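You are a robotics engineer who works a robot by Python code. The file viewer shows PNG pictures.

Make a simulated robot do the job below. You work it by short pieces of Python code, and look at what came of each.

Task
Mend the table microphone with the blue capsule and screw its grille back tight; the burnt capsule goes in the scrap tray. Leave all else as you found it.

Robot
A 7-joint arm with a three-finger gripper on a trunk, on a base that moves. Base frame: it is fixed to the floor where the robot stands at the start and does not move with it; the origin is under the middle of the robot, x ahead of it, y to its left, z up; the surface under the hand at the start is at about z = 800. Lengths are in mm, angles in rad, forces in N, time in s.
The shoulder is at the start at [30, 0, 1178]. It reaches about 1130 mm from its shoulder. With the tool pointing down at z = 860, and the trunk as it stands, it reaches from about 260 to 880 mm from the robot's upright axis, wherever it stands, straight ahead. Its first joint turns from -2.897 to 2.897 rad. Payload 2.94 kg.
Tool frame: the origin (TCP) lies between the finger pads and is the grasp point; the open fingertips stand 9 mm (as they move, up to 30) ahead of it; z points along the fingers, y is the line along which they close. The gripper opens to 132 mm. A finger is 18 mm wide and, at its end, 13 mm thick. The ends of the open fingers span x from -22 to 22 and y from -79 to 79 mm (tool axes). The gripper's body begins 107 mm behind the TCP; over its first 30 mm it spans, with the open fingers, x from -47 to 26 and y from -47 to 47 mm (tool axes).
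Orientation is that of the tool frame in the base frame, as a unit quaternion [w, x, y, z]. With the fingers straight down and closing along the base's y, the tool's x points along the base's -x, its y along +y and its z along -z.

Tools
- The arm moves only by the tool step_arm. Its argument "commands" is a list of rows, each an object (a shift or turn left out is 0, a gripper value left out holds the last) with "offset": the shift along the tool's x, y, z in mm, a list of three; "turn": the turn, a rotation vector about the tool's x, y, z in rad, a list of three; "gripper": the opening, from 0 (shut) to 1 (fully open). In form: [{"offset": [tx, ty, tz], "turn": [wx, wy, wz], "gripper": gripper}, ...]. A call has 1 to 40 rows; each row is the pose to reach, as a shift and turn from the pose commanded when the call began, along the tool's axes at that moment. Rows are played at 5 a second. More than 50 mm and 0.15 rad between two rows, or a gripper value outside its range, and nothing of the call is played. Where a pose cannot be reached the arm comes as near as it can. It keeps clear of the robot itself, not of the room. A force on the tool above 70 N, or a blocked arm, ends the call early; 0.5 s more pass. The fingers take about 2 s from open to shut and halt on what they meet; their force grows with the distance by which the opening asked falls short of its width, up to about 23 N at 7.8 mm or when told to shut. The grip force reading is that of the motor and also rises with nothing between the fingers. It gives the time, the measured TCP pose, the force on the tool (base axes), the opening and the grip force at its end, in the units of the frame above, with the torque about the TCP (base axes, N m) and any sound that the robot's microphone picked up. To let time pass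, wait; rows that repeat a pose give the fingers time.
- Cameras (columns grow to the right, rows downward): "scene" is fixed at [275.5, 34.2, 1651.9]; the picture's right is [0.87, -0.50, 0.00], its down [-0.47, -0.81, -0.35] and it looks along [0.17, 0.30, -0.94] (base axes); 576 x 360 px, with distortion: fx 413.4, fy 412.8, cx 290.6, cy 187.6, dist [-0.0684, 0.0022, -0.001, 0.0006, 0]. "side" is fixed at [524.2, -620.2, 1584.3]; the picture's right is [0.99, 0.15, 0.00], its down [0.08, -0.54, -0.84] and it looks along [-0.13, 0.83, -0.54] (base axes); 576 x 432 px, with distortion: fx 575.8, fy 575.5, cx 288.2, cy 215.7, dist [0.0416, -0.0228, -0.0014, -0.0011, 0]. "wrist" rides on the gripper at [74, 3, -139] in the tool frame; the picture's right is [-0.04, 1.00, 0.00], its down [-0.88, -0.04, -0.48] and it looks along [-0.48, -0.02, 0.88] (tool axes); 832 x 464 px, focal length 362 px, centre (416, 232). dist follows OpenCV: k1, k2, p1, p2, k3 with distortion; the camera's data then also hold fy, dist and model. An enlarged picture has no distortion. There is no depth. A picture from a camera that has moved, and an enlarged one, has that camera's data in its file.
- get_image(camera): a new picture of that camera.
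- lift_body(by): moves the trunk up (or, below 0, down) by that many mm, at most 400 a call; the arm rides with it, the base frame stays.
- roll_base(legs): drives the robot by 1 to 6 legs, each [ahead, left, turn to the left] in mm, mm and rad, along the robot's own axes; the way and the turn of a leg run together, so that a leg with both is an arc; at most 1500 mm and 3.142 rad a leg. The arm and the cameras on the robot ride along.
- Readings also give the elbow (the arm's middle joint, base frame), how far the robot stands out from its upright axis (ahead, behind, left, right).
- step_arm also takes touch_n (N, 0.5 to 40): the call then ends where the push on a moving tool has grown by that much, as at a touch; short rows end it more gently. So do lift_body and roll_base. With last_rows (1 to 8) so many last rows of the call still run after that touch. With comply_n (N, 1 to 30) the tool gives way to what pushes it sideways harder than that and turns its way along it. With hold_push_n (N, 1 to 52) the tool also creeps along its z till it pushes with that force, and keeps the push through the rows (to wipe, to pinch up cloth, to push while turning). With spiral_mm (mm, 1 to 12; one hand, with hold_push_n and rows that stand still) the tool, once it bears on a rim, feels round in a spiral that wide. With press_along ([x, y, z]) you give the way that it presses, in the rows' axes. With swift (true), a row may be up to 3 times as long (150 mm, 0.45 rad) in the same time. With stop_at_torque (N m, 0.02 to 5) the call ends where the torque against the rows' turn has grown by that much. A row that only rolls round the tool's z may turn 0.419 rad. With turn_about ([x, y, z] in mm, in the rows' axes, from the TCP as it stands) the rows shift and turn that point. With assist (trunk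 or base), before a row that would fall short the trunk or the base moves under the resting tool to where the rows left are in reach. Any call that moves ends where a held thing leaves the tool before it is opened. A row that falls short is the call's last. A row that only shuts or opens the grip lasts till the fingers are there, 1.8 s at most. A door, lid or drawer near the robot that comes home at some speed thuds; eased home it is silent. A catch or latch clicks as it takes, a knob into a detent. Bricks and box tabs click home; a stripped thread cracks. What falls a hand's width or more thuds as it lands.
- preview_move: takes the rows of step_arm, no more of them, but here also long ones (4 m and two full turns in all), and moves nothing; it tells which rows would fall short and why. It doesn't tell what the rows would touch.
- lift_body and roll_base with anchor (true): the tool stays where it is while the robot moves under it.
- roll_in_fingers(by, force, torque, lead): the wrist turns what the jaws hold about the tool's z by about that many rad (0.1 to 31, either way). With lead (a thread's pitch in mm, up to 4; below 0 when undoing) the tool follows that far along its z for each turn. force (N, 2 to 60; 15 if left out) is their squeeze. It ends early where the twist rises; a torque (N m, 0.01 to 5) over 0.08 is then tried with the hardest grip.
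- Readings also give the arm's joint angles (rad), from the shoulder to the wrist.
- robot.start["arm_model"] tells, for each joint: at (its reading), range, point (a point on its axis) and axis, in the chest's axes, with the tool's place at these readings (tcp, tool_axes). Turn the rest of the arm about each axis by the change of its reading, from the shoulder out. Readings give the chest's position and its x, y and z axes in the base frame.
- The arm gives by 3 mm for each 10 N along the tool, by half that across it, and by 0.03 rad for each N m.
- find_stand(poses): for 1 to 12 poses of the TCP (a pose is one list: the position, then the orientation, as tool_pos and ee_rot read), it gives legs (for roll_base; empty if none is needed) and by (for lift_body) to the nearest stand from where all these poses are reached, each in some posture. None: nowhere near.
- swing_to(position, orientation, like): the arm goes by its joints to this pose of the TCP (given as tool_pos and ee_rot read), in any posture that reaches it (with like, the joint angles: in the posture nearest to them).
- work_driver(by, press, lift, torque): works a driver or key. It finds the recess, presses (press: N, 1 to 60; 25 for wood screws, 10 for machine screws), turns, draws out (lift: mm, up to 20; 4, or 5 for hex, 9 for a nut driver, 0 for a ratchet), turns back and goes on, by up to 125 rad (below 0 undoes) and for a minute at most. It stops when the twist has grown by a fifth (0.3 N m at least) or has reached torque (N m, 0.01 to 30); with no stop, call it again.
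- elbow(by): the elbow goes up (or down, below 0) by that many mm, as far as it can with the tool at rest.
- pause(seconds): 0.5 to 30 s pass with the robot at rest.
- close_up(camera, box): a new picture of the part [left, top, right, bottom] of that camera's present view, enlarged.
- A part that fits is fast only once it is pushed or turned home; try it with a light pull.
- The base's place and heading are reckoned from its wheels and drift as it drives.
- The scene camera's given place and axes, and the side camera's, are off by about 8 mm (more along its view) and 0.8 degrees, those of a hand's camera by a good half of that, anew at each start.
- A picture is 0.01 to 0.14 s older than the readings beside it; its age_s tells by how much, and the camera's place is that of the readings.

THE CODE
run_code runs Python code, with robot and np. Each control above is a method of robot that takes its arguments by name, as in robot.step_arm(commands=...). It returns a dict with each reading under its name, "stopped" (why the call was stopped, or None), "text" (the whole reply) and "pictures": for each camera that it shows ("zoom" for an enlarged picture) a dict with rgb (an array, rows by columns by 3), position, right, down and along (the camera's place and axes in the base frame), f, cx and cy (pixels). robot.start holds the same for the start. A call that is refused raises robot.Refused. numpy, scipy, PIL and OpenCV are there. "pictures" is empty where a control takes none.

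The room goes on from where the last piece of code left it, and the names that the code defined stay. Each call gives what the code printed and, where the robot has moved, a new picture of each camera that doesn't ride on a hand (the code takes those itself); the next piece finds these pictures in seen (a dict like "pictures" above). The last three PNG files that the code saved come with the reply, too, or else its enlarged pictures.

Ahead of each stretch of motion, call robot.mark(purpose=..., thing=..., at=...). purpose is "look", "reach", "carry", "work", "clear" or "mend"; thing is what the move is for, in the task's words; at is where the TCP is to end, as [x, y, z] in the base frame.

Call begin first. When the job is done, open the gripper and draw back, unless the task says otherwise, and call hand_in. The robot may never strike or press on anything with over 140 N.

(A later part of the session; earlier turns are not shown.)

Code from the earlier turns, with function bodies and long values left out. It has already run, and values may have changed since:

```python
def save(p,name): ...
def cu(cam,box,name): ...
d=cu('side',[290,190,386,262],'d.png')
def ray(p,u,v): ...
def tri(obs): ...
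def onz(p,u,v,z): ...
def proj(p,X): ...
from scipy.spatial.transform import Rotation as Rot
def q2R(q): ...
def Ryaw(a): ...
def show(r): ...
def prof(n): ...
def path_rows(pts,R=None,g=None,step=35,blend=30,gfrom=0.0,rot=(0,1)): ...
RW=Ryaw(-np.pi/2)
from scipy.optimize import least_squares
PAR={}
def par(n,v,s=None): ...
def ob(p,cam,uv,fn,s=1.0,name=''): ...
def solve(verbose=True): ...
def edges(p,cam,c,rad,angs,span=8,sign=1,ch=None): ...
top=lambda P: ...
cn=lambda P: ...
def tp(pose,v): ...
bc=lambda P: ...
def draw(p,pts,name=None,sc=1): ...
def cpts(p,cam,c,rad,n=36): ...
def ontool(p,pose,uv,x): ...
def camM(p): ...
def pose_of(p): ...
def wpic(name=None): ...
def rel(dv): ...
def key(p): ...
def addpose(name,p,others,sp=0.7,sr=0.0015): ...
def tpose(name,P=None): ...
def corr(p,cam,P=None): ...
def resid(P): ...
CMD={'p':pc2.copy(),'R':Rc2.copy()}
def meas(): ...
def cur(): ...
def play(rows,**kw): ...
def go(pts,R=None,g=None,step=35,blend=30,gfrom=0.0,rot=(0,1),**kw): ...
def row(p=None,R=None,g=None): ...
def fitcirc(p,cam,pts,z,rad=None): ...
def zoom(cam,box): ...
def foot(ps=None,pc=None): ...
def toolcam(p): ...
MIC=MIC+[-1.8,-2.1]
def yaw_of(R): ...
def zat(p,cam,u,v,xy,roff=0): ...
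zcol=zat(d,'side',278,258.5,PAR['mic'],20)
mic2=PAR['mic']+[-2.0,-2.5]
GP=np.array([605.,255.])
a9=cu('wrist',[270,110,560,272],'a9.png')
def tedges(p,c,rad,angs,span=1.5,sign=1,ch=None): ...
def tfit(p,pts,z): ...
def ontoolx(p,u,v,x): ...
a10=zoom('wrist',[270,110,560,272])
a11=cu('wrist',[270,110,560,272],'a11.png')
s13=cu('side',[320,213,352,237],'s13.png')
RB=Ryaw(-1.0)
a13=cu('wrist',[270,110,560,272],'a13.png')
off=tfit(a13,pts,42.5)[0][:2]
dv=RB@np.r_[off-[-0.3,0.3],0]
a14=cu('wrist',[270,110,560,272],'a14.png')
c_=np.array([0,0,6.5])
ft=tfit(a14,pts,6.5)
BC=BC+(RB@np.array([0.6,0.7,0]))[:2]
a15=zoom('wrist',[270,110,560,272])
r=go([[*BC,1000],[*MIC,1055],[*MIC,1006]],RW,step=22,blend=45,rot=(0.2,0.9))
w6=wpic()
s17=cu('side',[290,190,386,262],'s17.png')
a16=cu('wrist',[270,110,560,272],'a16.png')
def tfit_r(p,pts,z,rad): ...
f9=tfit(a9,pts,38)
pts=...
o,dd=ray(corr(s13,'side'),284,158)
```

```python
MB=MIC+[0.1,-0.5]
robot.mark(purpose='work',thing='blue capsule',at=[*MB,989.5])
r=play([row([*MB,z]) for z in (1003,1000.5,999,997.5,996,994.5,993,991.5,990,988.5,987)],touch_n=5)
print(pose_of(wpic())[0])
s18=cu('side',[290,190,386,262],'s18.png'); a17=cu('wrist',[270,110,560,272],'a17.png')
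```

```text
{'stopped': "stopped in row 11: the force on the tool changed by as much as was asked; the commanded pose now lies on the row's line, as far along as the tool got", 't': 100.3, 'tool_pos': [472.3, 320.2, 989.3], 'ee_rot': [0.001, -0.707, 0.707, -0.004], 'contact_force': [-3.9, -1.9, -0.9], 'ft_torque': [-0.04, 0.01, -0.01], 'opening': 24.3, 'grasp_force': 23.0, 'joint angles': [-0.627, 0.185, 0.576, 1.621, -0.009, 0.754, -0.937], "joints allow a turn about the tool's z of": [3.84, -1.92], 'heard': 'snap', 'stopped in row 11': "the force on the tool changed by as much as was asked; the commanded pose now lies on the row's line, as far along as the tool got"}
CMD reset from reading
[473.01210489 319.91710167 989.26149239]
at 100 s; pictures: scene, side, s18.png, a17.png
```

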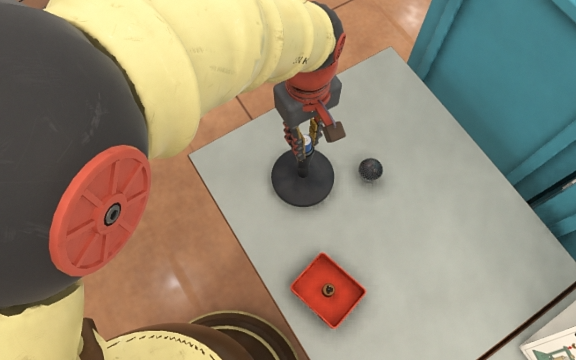

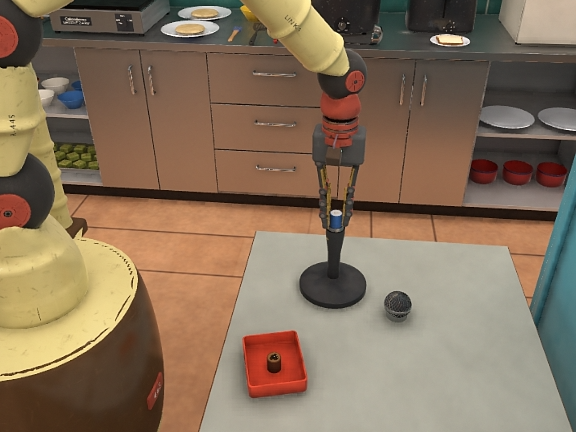

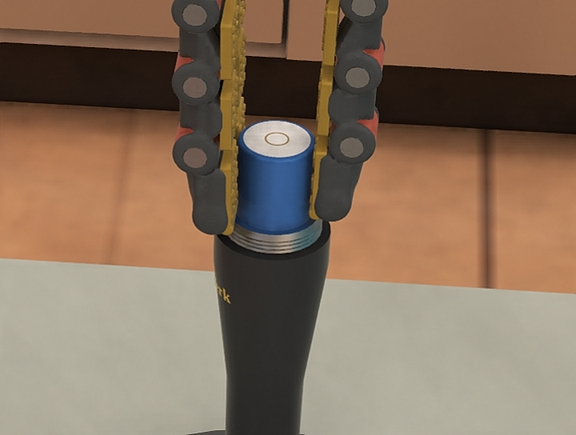

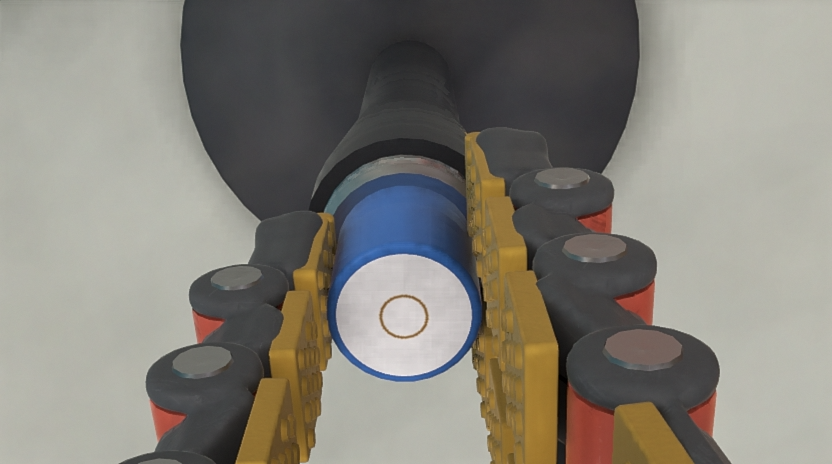

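```python
CMD['p']=np.r_[MB,989.3];CMD['R']=RW.copy()
MB2=MB+[-0.4,-0.2]
robot.mark(purpose='work',thing='blue capsule',at=[*MB2,989.3])
r=play([row([*MB2,z]) for z in (987.5,986,986,986)])
r=play([row([*MB2,z]) for z in (988.5,990.3,990.3,990.3,990.3)])
s19=cu('side',[290,190,386,262],'s19.png'); a18=cu('wrist',[270,110,560,272],'a18.png')
```

```text
{'stopped': None, 't': 101.2, 'tool_pos': [472.2, 320.2, 989.3], 'ee_rot': [0.001, -0.707, 0.707, -0.004], 'contact_force': [-1.2, -3.6, 6.5], 'mean force': [-1.13, -3.64, 6.88], 'ft_torque': [-0.07, 0.03, -0.01], 'opening': 24.3, 'grasp_force': 22.4, 'joint angles': [-0.63, 0.187, 0.576, 1.618, -0.01, 0.754, -0.932], "joints allow a turn about the tool's z of": [3.84, -1.92]}
{'stopped': None, 't': 102.3, 'tool_pos': [472.2, 320.3, 989.3], 'ee_rot': [0.0, -0.707, 0.707, -0.005], 'contact_force': [1.2, -2.3, -1.6], 'mean force': [0.4, -3.15, -1.94], 'ft_torque': [-0.08, -0.01, 0.01], 'opening': 24.3, 'grasp_force': 22.9, 'joint angles': [-0.63, 0.183, 0.576, 1.623, -0.012, 0.752, -0.932], "joints allow a turn about the tool's z of": [3.84, -1.92]}
at 102 s; pictures: scene, side, s19.png, a18.png
```

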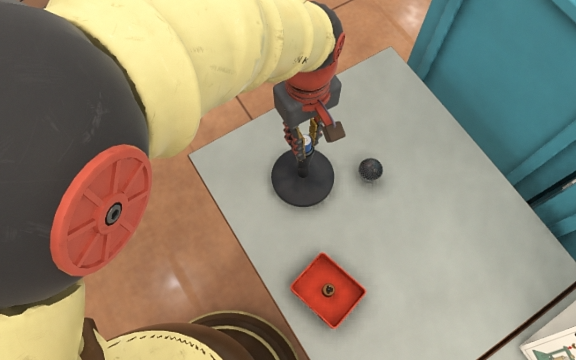

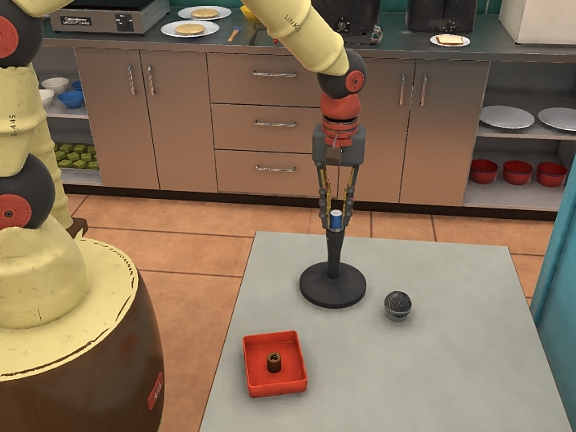

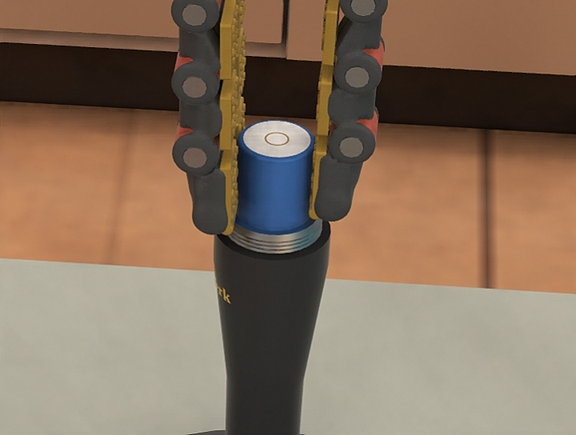

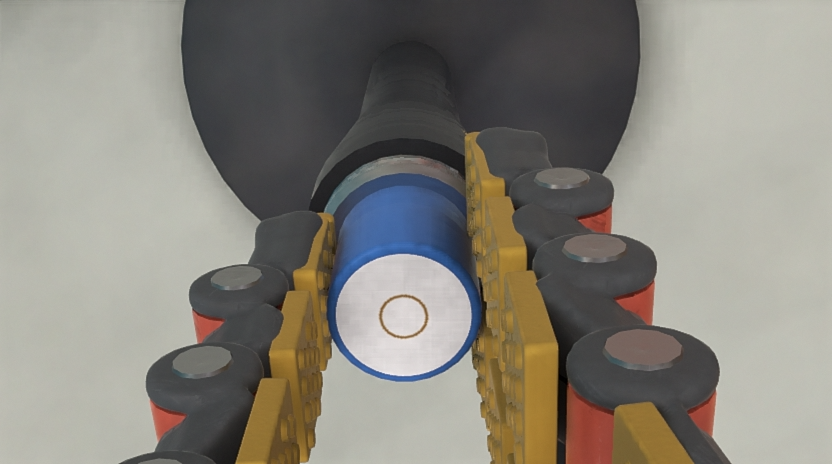

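```python
robot.mark(purpose='clear',thing='blue capsule',at=[*MB2,1035])
r=play([row(g=42)])
GP2=GP+[0.1,-1.4]
robot.mark(purpose='reach',thing='grille',at=[*GP2,842])
r=go([[*MB2,1050],[*GP2,1030],[*GP2,895]],RW,g=70,gfrom=0.1,step=24,blend=35)
w7=wpic(); print(pose_of(w7)[0])
s20=cu('side',[290,190,386,262],'s20.png'); a19=cu('wrist',[270,110,560,272],'a19.png'); s21=cu('side',[355,255,451,327],'s21.png')
```

```text
{'stopped': None, 't': 103.3, 'tool_pos': [473.6, 320.7, 990.2], 'ee_rot': [0.0, -0.707, 0.707, -0.005], 'contact_force': [-0.3, 0.2, 0.0], 'mean force': [0.19, -1.23, -1.35], 'ft_torque': [-0.03, 0.01, -0.05], 'opening': 42.0, 'grasp_force': 0.0, 'joint angles': [-0.628, 0.183, 0.574, 1.621, -0.012, 0.757, -0.932], "joints allow a turn about the tool's z of": [3.84, -1.92]}
{'stopped': None, 't': 107.2, 'tool_pos': [604.6, 251.0, 897.9], 'ee_rot': [0.001, 0.707, -0.707, 0.005], 'contact_force': [0.1, 0.2, -1.2], 'ft_torque': [0.0, 0.0, 0.02], 'opening': 70.1, 'grasp_force': 0.1, 'joint angles': [-0.415, 0.476, 0.564, 1.382, -0.012, 0.71, -1.147], "joints allow a turn about the tool's z of": [4.014, -1.745]}
[604.92533665 252.40826118 898.54996593]
at 107 s; pictures: scene, side, s20.png, a19.png, s21.png
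```

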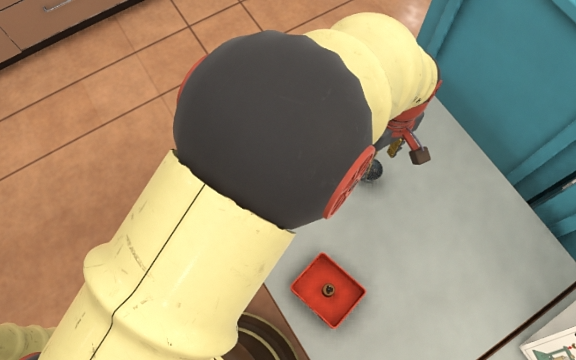

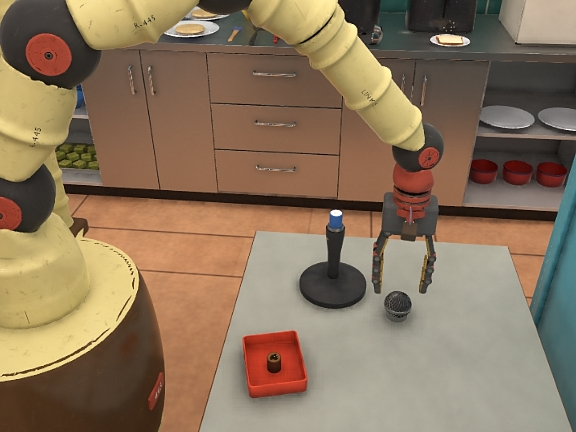

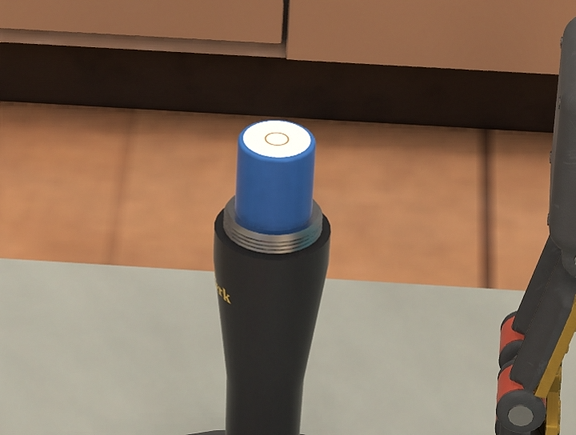

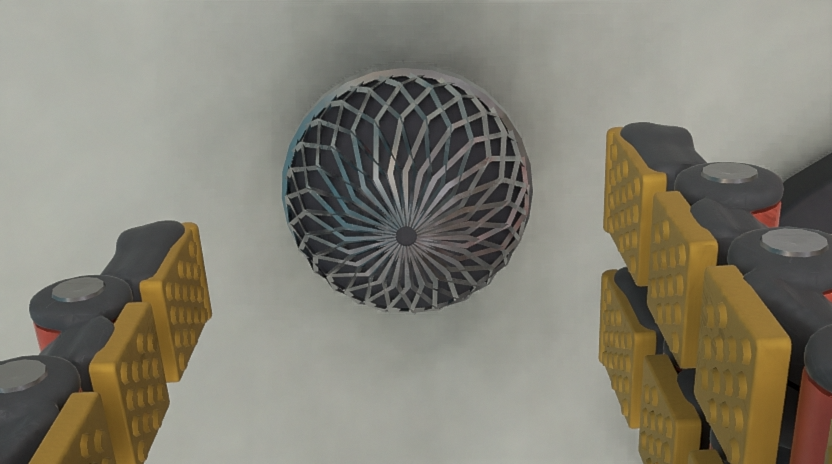

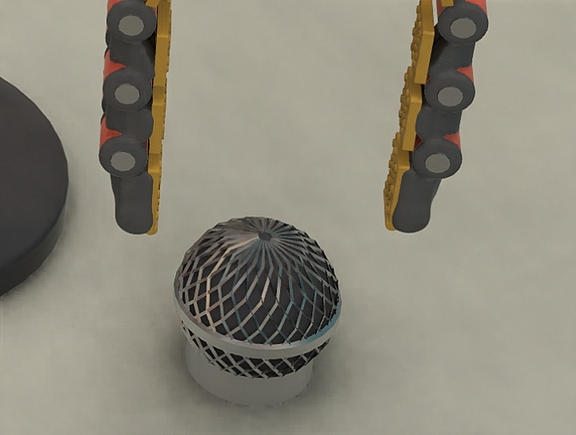

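```python
off=onz(toolcam(a19),406,236,44.3); print(off,Rot.from_matrix(pose_of(w7)[1]@RW.T).as_rotvec())
dv=pose_of(w7)[1]@off; print(dv); assert np.linalg.norm(dv[:2])<3
GP2=GP2+dv[:2]
robot.mark(purpose='reach',thing='grille',at=[*GP2,841.5])
r=go([[*GP2,841.5]],RW,step=16)
a20=cu('wrist',[270,110,560,272],'a20.png')
r=play([row(g=41)])
a21=zoom('wrist',[270,110,560,272]); pg=pose_of(a21); print(pg[0],Rot.from_matrix(pg[1]@RW.T).as_rotvec())
assert 48<r['opening']<55
MG=MIC+[-0.2,-0.7]
robot.mark(purpose='carry',thing='grille',at=[*MG,1034])
r=go([[*GP2,1030],[*MG,1080],[*MG,1034]],RW,step=24,blend=45)
s22=cu('side',[290,175,386,247],'s22.png'); a22=cu('wrist',[270,110,560,272],'a22.png'); pg=pose_of(a22); print(pg[0],Rot.from_matrix(pg[1]@RW.T).as_rotvec()); print(foot()[0])
```

```text
[-1.66995374  0.32743847 44.3       ] [-0.00782526 -0.00667132 -0.00134571]
[ -0.02983914   1.3234816  -44.31290407]
{'stopped': None, 't': 109.0, 'tool_pos': [605.7, 254.1, 843.7], 'ee_rot': [0.001, -0.707, 0.707, -0.006], 'contact_force': [-0.3, -0.3, 0.3], 'ft_torque': [0.01, -0.02, -0.03], 'opening': 70.1, 'grasp_force': 0.0, 'joint angles': [-0.415, 0.559, 0.592, 1.346, -0.012, 0.637, -1.143], "joints allow a turn about the tool's z of": [4.014, -1.745]}
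{'stopped': None, 't': 110.2, 'tool_pos': [605.8, 254.6, 843.8], 'ee_rot': [-0.001, -0.707, 0.707, -0.005], 'contact_force': [-0.4, -0.4, -0.1], 'mean force': [-0.17, -0.01, 0.04], 'ft_torque': [0.0, -0.04, 0.01], 'opening': 51.0, 'grasp_force': 20.5, 'joint angles': [-0.417, 0.56, 0.59, 1.344, -0.014, 0.639, -1.141], "joints allow a turn about the tool's z of": [4.014, -1.745]}
[606.79033338 253.21187627 845.54209112] [-0.0078375  -0.00502258  0.00009804]
{'stopped': None, 't': 115.3, 'tool_pos': [472.5, 320.9, 1036.2], 'ee_rot': [-0.001, -0.707, 0.707, -0.005], 'contact_force': [-0.6, -0.1, 0.4], 'ft_torque': [-0.01, -0.01, 0.02], 'opening': 51.0, 'grasp_force': 20.8, 'joint angles': [-0.632, 0.136, 0.534, 1.621, -0.012, 0.845, -0.932], "joints allow a turn about the tool's z of": [3.84, -1.92]}
[ 472.16595497  320.46972307 1036.97455044] [-0.00742213 -0.00557323  0.00010839]
[(array([473.34, 319.18,  73.42]), np.float64(1.75)), (array([473.01, 319.46,  70.37]), np.float64(0.51))]
at 115 s; pictures: scene, side, a20.png, s22.png, a22.png
```

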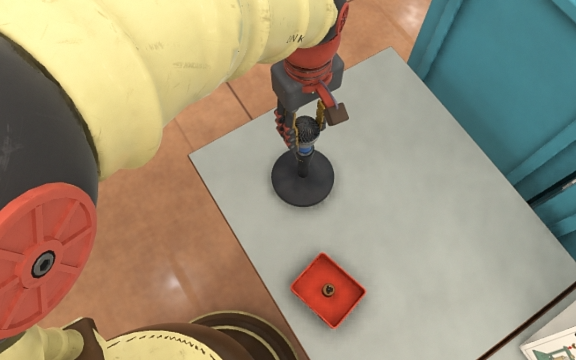

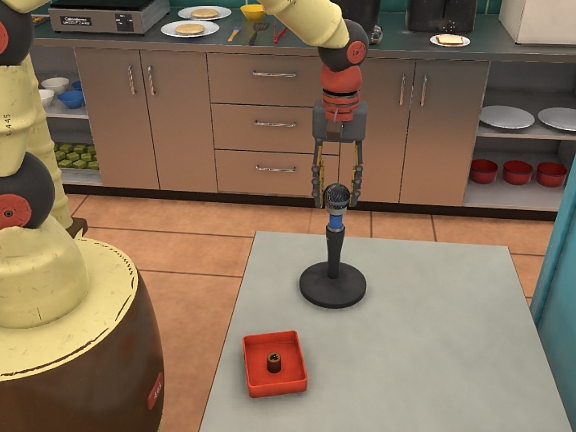

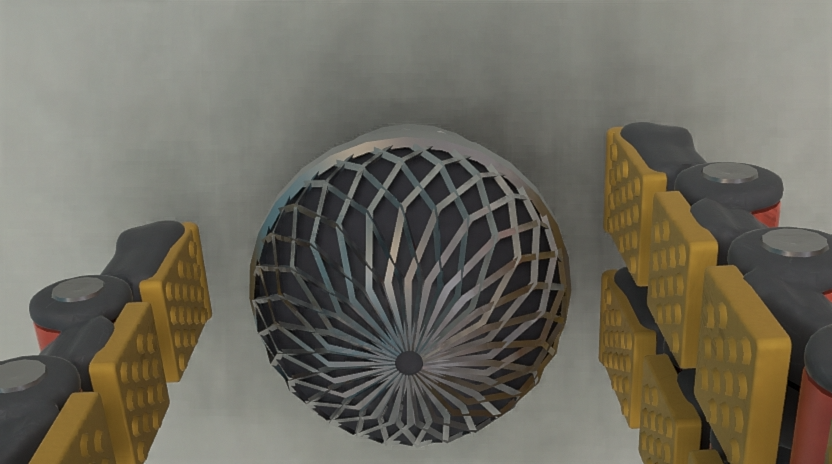

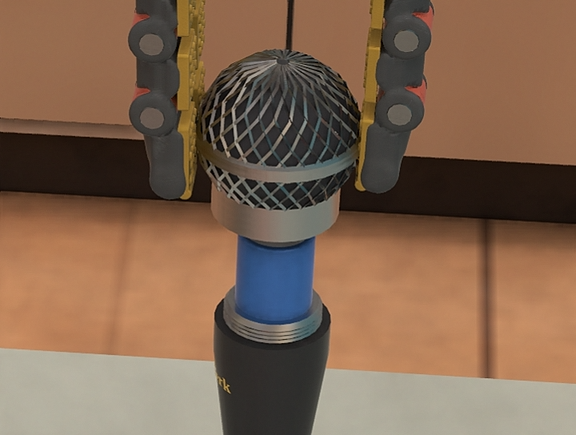

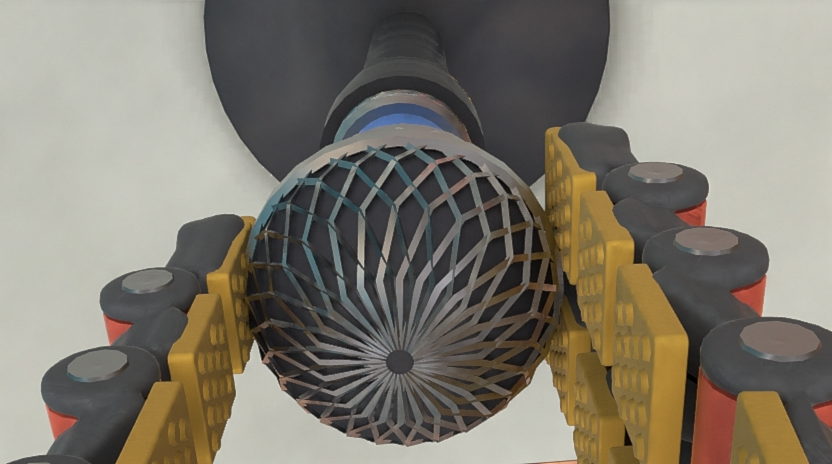

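```python
q=corr(s22,'side'); ax=np.array([473.15,320.7])
for u,v in((282,61),):
    o,dd=ray(q,u,v); print(o+dd*(ax[1]-o[1])/dd[1])
zc=zat(s22,'side',275,242,ax,20); print(zc,proj(q,np.r_[ax,zc+4]))
print('top in tool',onz(toolcam(a22),400,361,-9.5))
z=1036.5-948; pts=tedges(a22,[0,0,z],15.8,range(-70,71,5),1.8,-1); print(tfit(a22,pts,z),tfit_r(a22,pts,z,16.24))
draw(s22,cpts(s22,'side',np.r_[ax,zc],20)+cpts(s22,'side',np.r_[ax,zc+28.8],26.8)+[proj(q,np.r_[ax,zc+54.8])],'v1.png',2)
draw(d,cpts(d,'side',np.r_[PAR['mic'],zcol],20)+cpts(d,'side',np.r_[PAR['mic'],zcol+28.8],26.8),'v2.png',2)
```

```text
[ 472.21602186  320.7        1043.56679468]
989.2172780731854 [278.18809767 197.85529962]
top in tool [ 0.7060882  -0.23956246 -9.5       ]
(array([-0.83, -0.63, 16.01]), np.float64(0.18)) (array([-1.11, -0.6 ]), np.float64(0.19))
at 115 s; pictures: v1.png, v2.png
```

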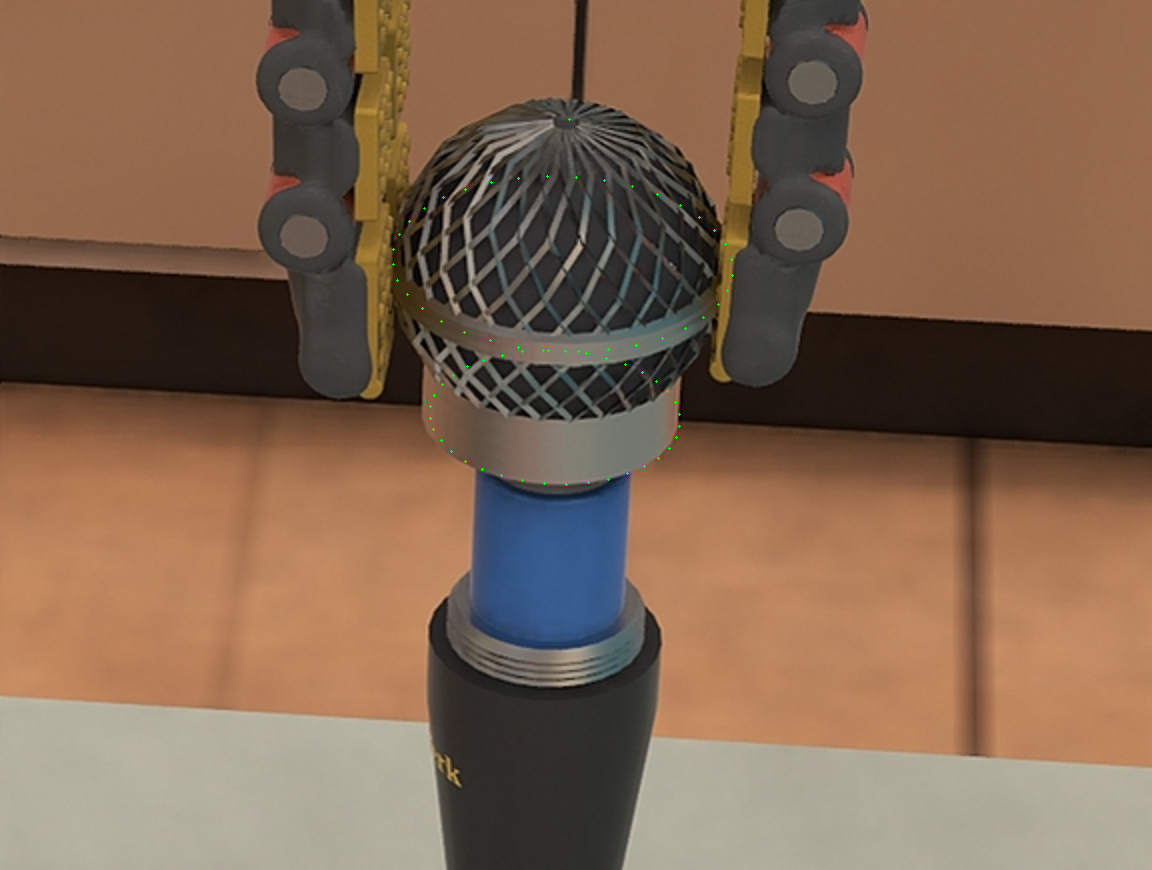

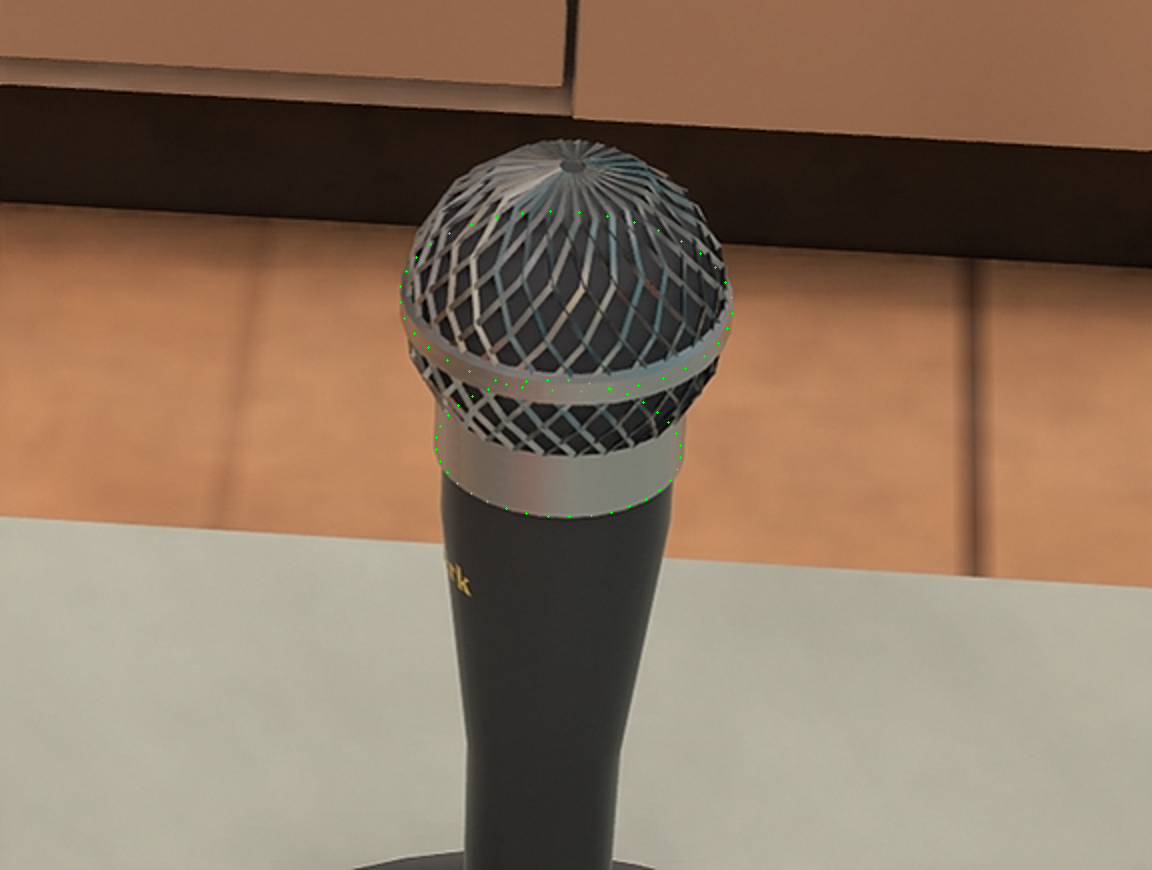

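```python
MG=MG+[0.9,0.85]; RG=Rot.from_rotvec([0.005,0.003,0]).as_matrix()@RW
robot.mark(purpose='carry',thing='grille',at=[*MG,997])
r=play([row([*MG,z],RG) for z in (1030,1025,1020,1015,1010,1005,1002,1000,998.5,997,995.5,994,992.5)],touch_n=4)
s23=cu('side',[290,190,386,262],'s23.png'); a23=cu('wrist',[270,110,560,272],'a23.png'); pg=pose_of(a23); print(pg[0],Rot.from_matrix(pg[1]@RW.T).as_rotvec())
```

```text
{'stopped': "stopped in row 11: the force on the tool changed by as much as was asked; the commanded pose now lies on the row's line, as far along as the tool got", 't': 118.0, 'tool_pos': [472.0, 320.1, 997.9], 'ee_rot': [0.002, -0.707, 0.707, -0.003], 'contact_force': [-3.3, -2.0, 0.4], 'ft_torque': [0.0, 0.04, 0.01], 'opening': 51.0, 'grasp_force': 19.8, 'joint angles': [-0.628, 0.175, 0.569, 1.62, -0.007, 0.77, -0.937], "joints allow a turn about the tool's z of": [3.84, -1.92], 'stopped in row 11': "the force on the tool changed by as much as was asked; the commanded pose now lies on the row's line, as far along as the tool got"}
CMD reset from reading
[473.22869425 319.58957287 999.30616495] [-0.00294115 -0.00633331 -0.00068135]
at 118 s; pictures: scene, side, s23.png, a23.png
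```

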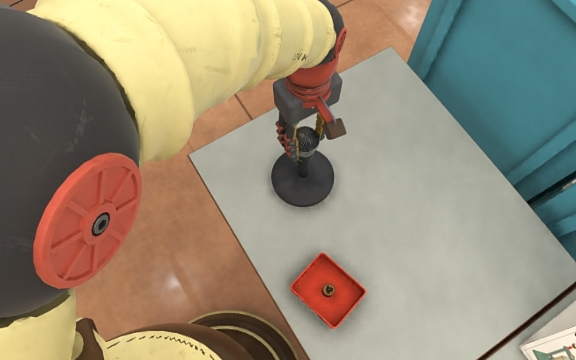

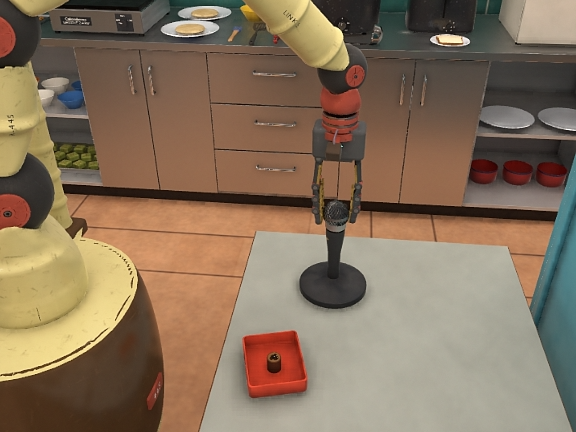

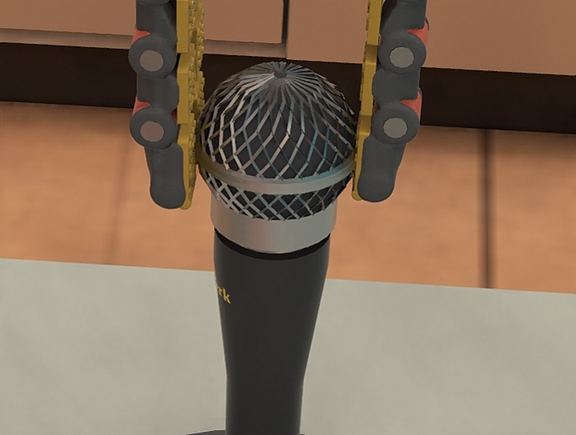

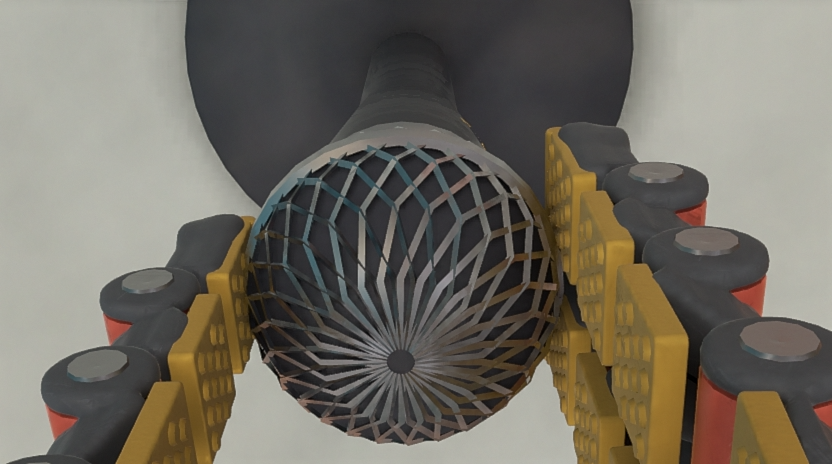

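```python
CMD['p']=np.r_[MG,996.4];CMD['R']=RG.copy()
def stroke(ang,dz0,dz1,dxy=(0,0),rate=0.36,**kw):
    n=int(max(2,np.ceil(abs(ang)/rate/0.75))); p0,Rc=cur()
    rows=[{'offset':(Rc.T@np.array([dxy[0],dxy[1],dz0+(dz1-dz0)*f])).tolist(),'turn':[0,0,float(ang*f)]} for f in prof(n)]
    return play(rows,**kw)
robot.mark(purpose='work',thing='grille',at=[*MG,992])
r=stroke(3.0,-1.2,-2.0,(-0.5,-0.2),stop_at_torque=0.25)
s24=cu('side',[290,190,386,262],'s24.png'); a24=cu('wrist',[270,110,560,272],'a24.png'); pg=pose_of(a24); print(pg[0]); print(foot()[0])
```

```text
{'stopped': None, 't': 120.8, 'tool_pos': [472.8, 321.8, 997.5], 'ee_rot': [-0.001, 0.654, 0.757, -0.003], 'contact_force': [-2.9, -1.0, 5.1], 'ft_torque': [-0.06, 0.38, 0.03], 'opening': 51.0, 'grasp_force': 20.0, 'joint angles': [-0.627, 0.183, 0.567, 1.611, 0.0, 0.782, 2.051], "joints allow a turn about the tool's z of": [0.873, -5.061]}
[473.24951911 319.57724505 998.4980445 ]
[(array([473.37, 319.24,  73.4 ]), np.float64(1.77)), (array([473.  , 319.64,  70.46]), np.float64(0.48))]
at 121 s; pictures: scene, side, s24.png, a24.png
```

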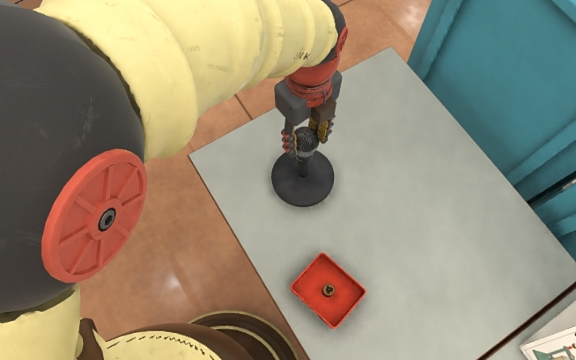

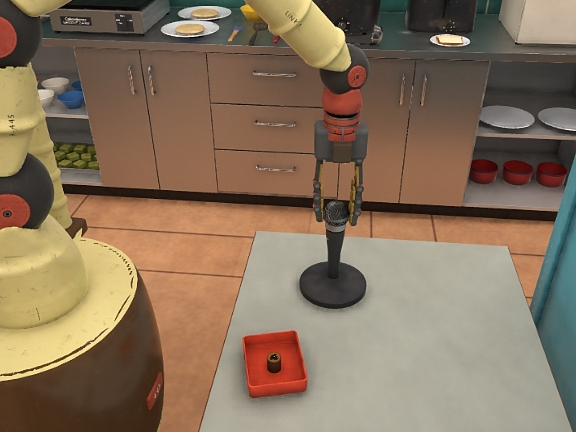

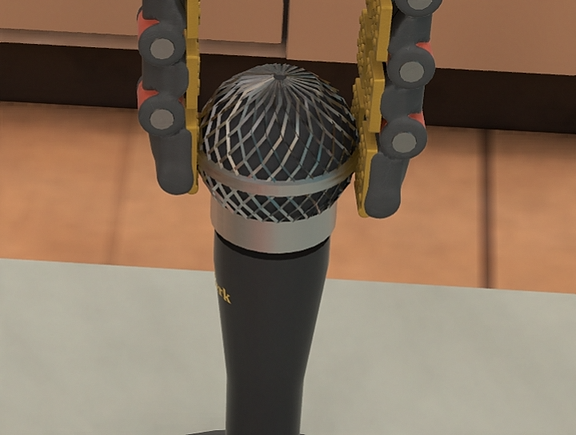

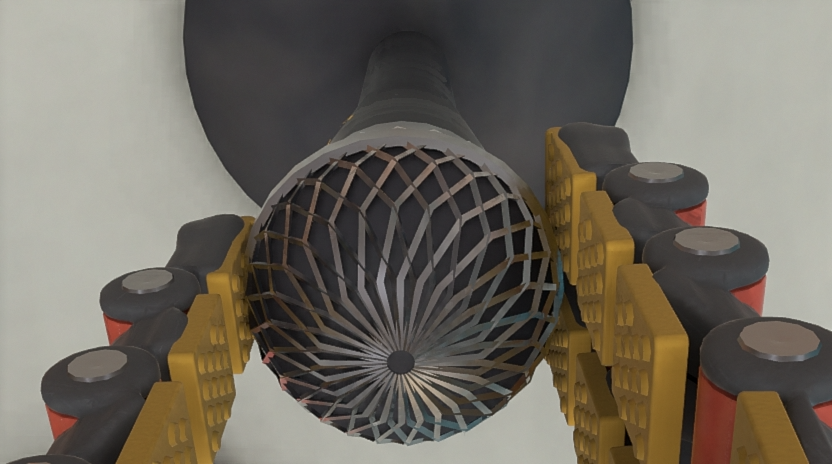

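```python
def regrip(back,dz=0,dxy=(0,0)):
    play([row(g=66)])
    stroke(-back,0,dz,dxy,rate=0.41)
    return play([row(g=42)])
robot.mark(purpose='work',thing='grille',at=[*MG,992])
r=regrip(4.65,-1.0)
r=stroke(5.2,-0.2,-1.6,stop_at_torque=0.2)
s24=cu('side',[290,190,386,262],'s24.png'); a24=cu('wrist',[270,110,560,272],'a24.png'); pg=pose_of(a24); print(pg[0],CMD['p']); print(foot()[0])
```

```text
{'stopped': None, 't': 122.5, 'tool_pos': [472.8, 321.4, 997.9], 'ee_rot': [-0.001, 0.654, 0.756, -0.004], 'contact_force': [-0.3, 0.5, 0.1], 'mean force': [-0.99, -0.07, -0.11], 'ft_torque': [-0.02, 0.01, 0.02], 'opening': 65.9, 'grasp_force': 0.0, 'joint angles': [-0.625, 0.18, 0.567, 1.613, 0.0, 0.784, 2.053], "joints allow a turn about the tool's z of": [0.873, -5.061]}
{'stopped': None, 't': 126.2, 'tool_pos': [472.6, 320.1, 995.0], 'ee_rot': [0.0, 0.999, 0.039, 0.0], 'contact_force': [0.5, -0.7, 0.1], 'ft_torque': [-0.01, 0.02, -0.01], 'opening': 65.9, 'grasp_force': 0.1, 'joint angles': [-0.627, 0.18, 0.569, 1.62, 0.0, 0.766, -2.594], "joints allow a turn about the tool's z of": [5.585, -0.349]}
{'stopped': None, 't': 127.1, 'tool_pos': [474.5, 321.1, 995.6], 'ee_rot': [0.0, 0.999, 0.039, 0.0], 'contact_force': [1.1, 0.2, 0.2], 'mean force': [0.06, 0.36, -0.22], 'ft_torque': [-0.02, -0.03, 0.02], 'opening': 51.3, 'grasp_force': 19.0, 'joint angles': [-0.625, 0.18, 0.569, 1.62, 0.0, 0.768, -2.594], "joints allow a turn about the tool's z of": [5.585, -0.349]}
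{'stopped': None, 't': 131.4, 'tool_pos': [473.7, 321.5, 993.8], 'ee_rot': [0.0, 0.837, 0.547, -0.001], 'contact_force': [-2.5, -1.8, 2.7], 'ft_torque': [0.01, 0.0, 0.02], 'opening': 51.3, 'grasp_force': 18.5, 'joint angles': [-0.625, 0.185, 0.571, 1.616, 0.0, 0.768, 2.608], "joints allow a turn about the tool's z of": [0.349, -5.585]}
[473.43108834 320.10217349 993.68721176] [474.7  321.85 991.8 ]
[(array([473.38, 319.27,  73.42]), np.float64(1.79)), (array([473.01, 319.67,  70.47]), np.float64(0.48))]
at 131 s; pictures: scene, side, s24.png, a24.png
```

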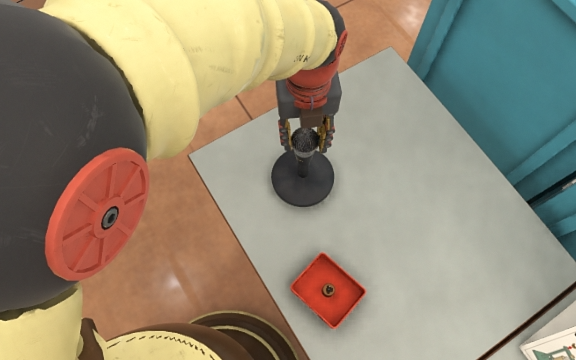

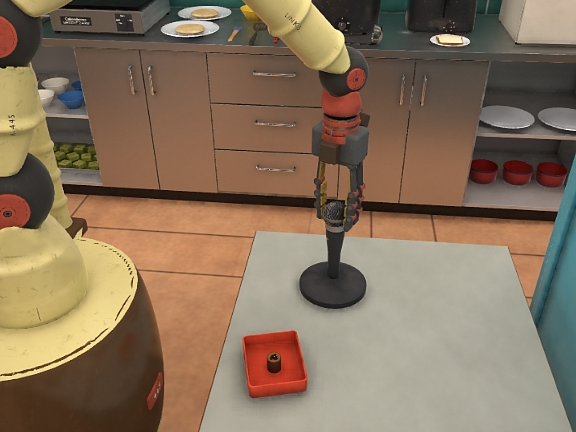

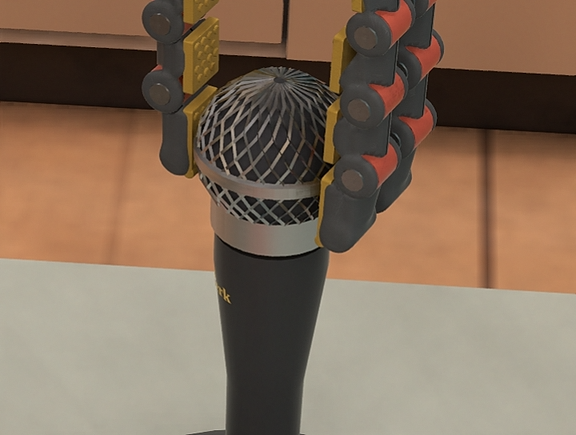

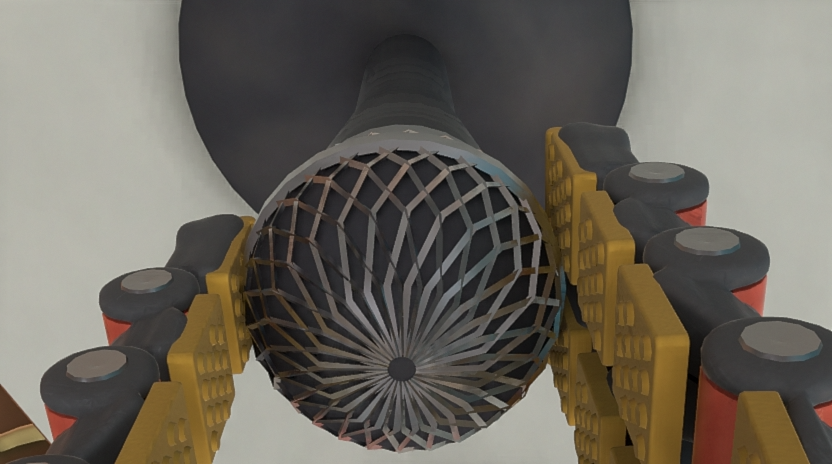

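```python
robot.mark(purpose='work',thing='grille',at=[*MG,990.5])
r=regrip(5.2,0,(-0.15,-0.1))
r=stroke(5.2,0,-1.3,stop_at_torque=0.2)
s25=cu('side',[290,190,386,262],'s25.png'); a25=cu('wrist',[270,110,560,272],'a25.png'); pg=pose_of(a25); print(pg[0],CMD['p']); print(foot()[0])
print(proj(corr(s25,'side'),np.r_[473.3,320.7,PAR['ztop']]))
```

```text
{'stopped': None, 't': 132.7, 'tool_pos': [474.0, 320.5, 993.9], 'ee_rot': [0.0, 0.836, 0.548, -0.003], 'contact_force': [-0.1, 0.4, 0.2], 'mean force': [-1.46, -0.33, 0.76], 'ft_torque': [0.02, 0.0, 0.0], 'opening': 66.1, 'grasp_force': 0.0, 'joint angles': [-0.625, 0.185, 0.569, 1.614, 0.0, 0.773, 2.608], "joints allow a turn about the tool's z of": [0.349, -5.585]}
{'stopped': None, 't': 136.3, 'tool_pos': [474.4, 319.6, 993.5], 'ee_rot': [0.001, 0.999, 0.039, 0.001], 'contact_force': [-0.2, 0.4, 0.5], 'ft_torque': [0.01, 0.03, 0.0], 'opening': 66.1, 'grasp_force': 0.1, 'joint angles': [-0.625, 0.183, 0.569, 1.62, -0.003, 0.764, -2.592], "joints allow a turn about the tool's z of": [5.585, -0.349]}
{'stopped': None, 't': 137.5, 'tool_pos': [474.2, 319.9, 993.8], 'ee_rot': [-0.001, 0.999, 0.039, 0.004], 'contact_force': [0.1, -1.8, 0.1], 'mean force': [-0.17, -0.48, 0.12], 'ft_torque': [-0.01, -0.02, 0.02], 'opening': 50.9, 'grasp_force': 19.1, 'joint angles': [-0.625, 0.18, 0.571, 1.623, 0.002, 0.757, -2.594], "joints allow a turn about the tool's z of": [5.585, -0.349]}
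{'stopped': None, 't': 141.9, 'tool_pos': [473.1, 321.5, 992.7], 'ee_rot': [-0.001, 0.837, 0.547, 0.003], 'contact_force': [-0.4, 2.1, -0.1], 'ft_torque': [0.04, -0.04, 0.05], 'opening': 50.9, 'grasp_force': 18.6, 'joint angles': [-0.625, 0.178, 0.574, 1.623, 0.003, 0.756, 2.608], "joints allow a turn about the tool's z of": [0.349, -5.585]}
[474.01086037 319.6555113  994.16304927] [474.55 321.75 990.5 ]
[(array([473.38, 319.27,  73.42]), np.float64(1.74)), (array([473.02, 319.68,  70.48]), np.float64(0.48))]
[279.76617423  85.46064714]
at 142 s; pictures: scene, side, s25.png, a25.png
```

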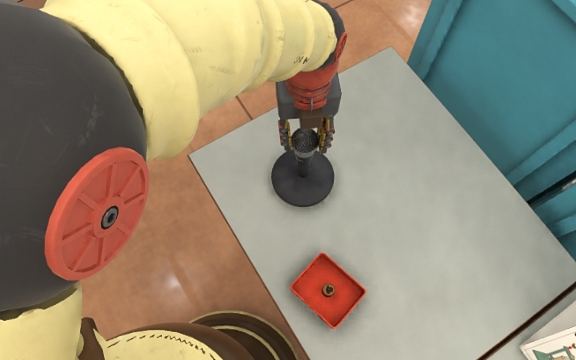

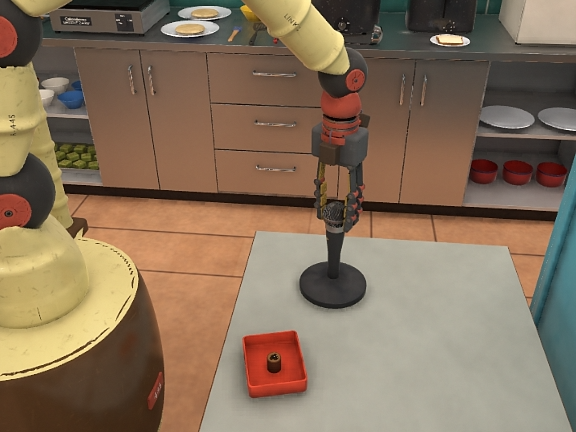

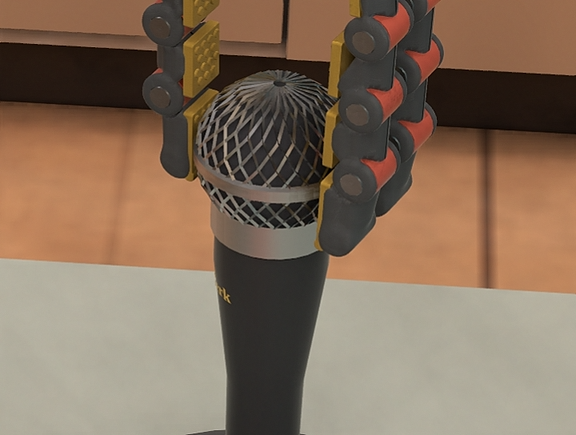

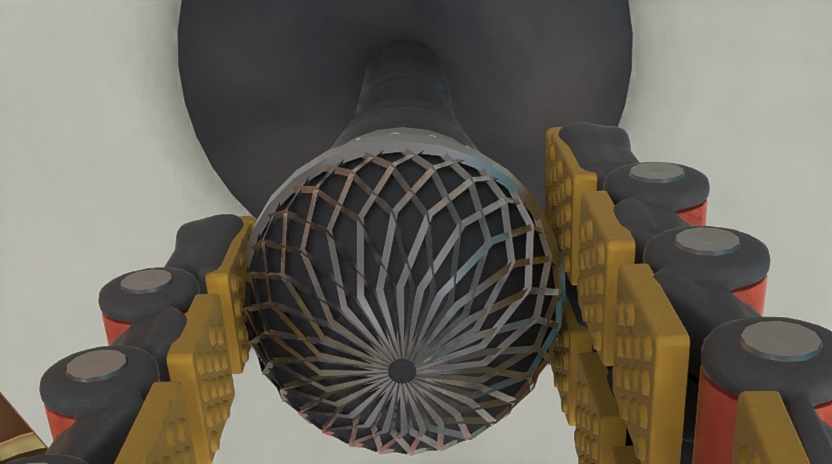

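```python
robot.mark(purpose='work',thing='grille',at=[*MG,989])
r=regrip(5.4,0)
angs=np.cumsum([0.1,0.22]+[0.35]*8+[0.28,0.2,0.14]+[0.1]*6+[0.07]*19); print(angs[-1],len(angs))
pS,RS=cur()
r=play([{'offset':[0,0,float(0.3+0.26*x)],'turn':[0,0,float(x)]} for x in angs],stop_at_torque=0.3)
s26=cu('side',[290,190,386,262],'s26.png'); a26=cu('wrist',[270,110,560,272],'a26.png'); pg=pose_of(a26); print(pg[0],CMD['p']); print(foot()[0])
```

```text
{'stopped': None, 't': 142.8, 'tool_pos': [471.8, 321.5, 992.9], 'ee_rot': [-0.001, 0.837, 0.547, 0.002], 'contact_force': [-0.4, 0.7, -0.5], 'mean force': [0.38, 0.89, -0.24], 'ft_torque': [-0.02, -0.02, 0.04], 'opening': 66.4, 'grasp_force': 0.2, 'joint angles': [-0.627, 0.18, 0.574, 1.621, 0.002, 0.757, 2.609], "joints allow a turn about the tool's z of": [0.349, -5.585]}
{'stopped': None, 't': 146.9, 'tool_pos': [471.9, 321.8, 992.7], 'ee_rot': [-0.002, 0.99, 0.139, 0.004], 'contact_force': [0.4, 0.2, -0.1], 'ft_torque': [-0.02, -0.02, 0.02], 'opening': 66.4, 'grasp_force': 0.0, 'joint angles': [-0.628, 0.178, 0.572, 1.625, -0.002, 0.752, -2.791], "joints allow a turn about the tool's z of": [5.76, -0.175]}
{'stopped': None, 't': 148.5, 'tool_pos': [472.4, 320.9, 992.5], 'ee_rot': [-0.001, 0.99, 0.138, 0.003], 'contact_force': [1.7, -2.5, 0.4], 'mean force': [0.23, -1.26, 0.23], 'ft_torque': [0.01, -0.03, -0.02], 'opening': 51.5, 'grasp_force': 22.9, 'joint angles': [-0.628, 0.182, 0.572, 1.621, -0.003, 0.756, -2.787], "joints allow a turn about the tool's z of": [5.76, -0.175]}
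5.670000000000005 38
{'stopped': 'stopped in row 35: the torque grew by the amount asked; the commanded pose is now the measured one', 't': 157.1, 'tool_pos': [473.6, 323.4, 990.6], 'ee_rot': [0.001, 0.827, 0.562, 0.002], 'contact_force': [-1.6, 3.0, 0.8], 'ft_torque': [0.01, -0.01, -0.16], 'opening': 50.9, 'grasp_force': 21.4, 'joint angles': [-0.627, 0.185, 0.572, 1.616, 0.0, 0.759, 2.574], "joints allow a turn about the tool's z of": [0.349, -5.585], 'stopped in row 35': 'the torque grew by the amount asked; the commanded pose is now the measured one'}
CMD reset from reading
[473.28768282 321.44657037 992.99892781] [473.6 323.4 990.6]
[(array([473.4 , 319.26,  73.42]), np.float64(1.73)), (array([473.04, 319.65,  70.43]), np.float64(0.52))]
at 157 s; pictures: scene, side, s26.png, a26.png
```

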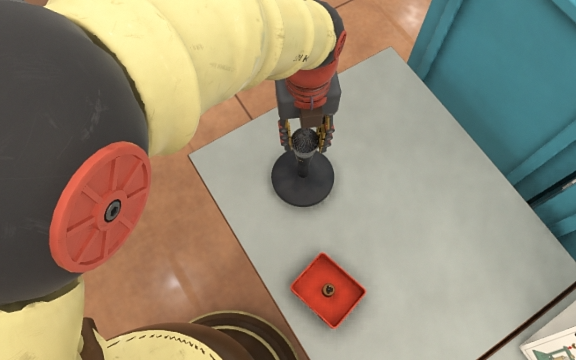

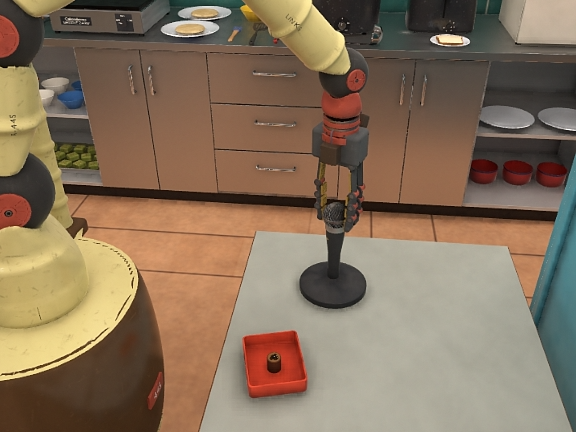

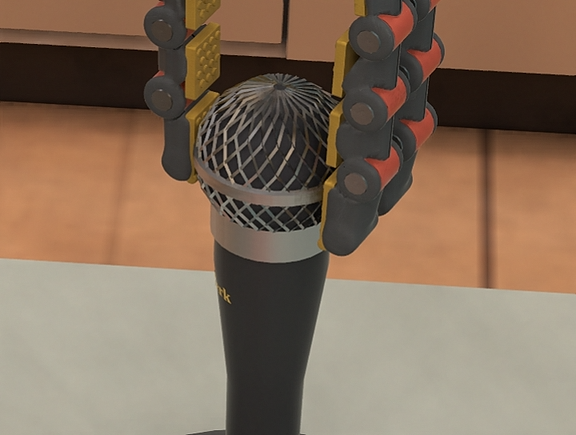

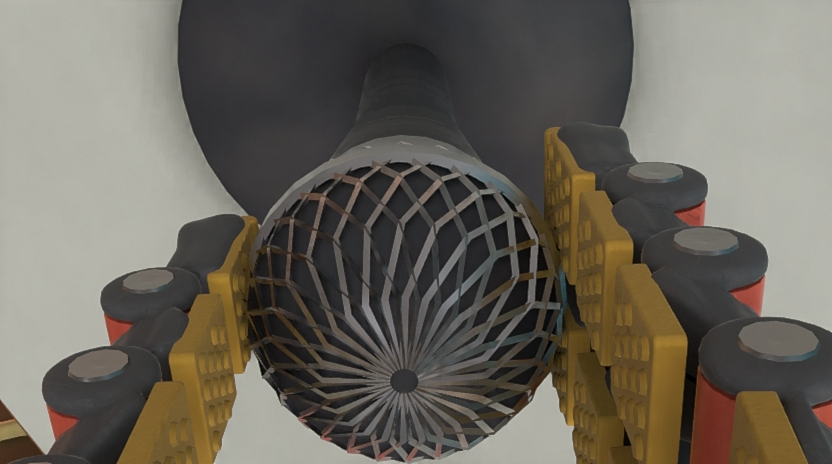

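```python
robot.mark(purpose='work',thing='grille',at=[*MG,989])
r=play([{'turn':[0,0,float(x)]} for x in np.arange(1,12)*0.02],stop_at_torque=0.65)
s27=cu('side',[290,190,386,262],'s27.png'); a27=cu('wrist',[270,110,560,272],'a27.png'); pg=pose_of(a27); print(pg[0],CMD['p']); print(foot()[0])
```

```text
{'stopped': None, 't': 160.6, 'tool_pos': [474.3, 322.3, 991.0], 'ee_rot': [0.001, 0.877, 0.481, 0.001], 'contact_force': [2.8, 1.2, 0.2], 'ft_torque': [0.03, 0.0, 0.7], 'opening': 50.5, 'grasp_force': 21.0, 'joint angles': [-0.628, 0.185, 0.572, 1.618, -0.002, 0.757, 2.768], "joints allow a turn about the tool's z of": [0.175, -5.76]}
[475.02012512 320.70859967 993.10142615] [473.6 323.4 990.6]
[(array([473.02, 318.34,  73.43]), np.float64(1.8)), (array([472.76, 318.63,  70.43]), np.float64(0.48))]
at 161 s; pictures: scene, side, s27.png, a27.png
```

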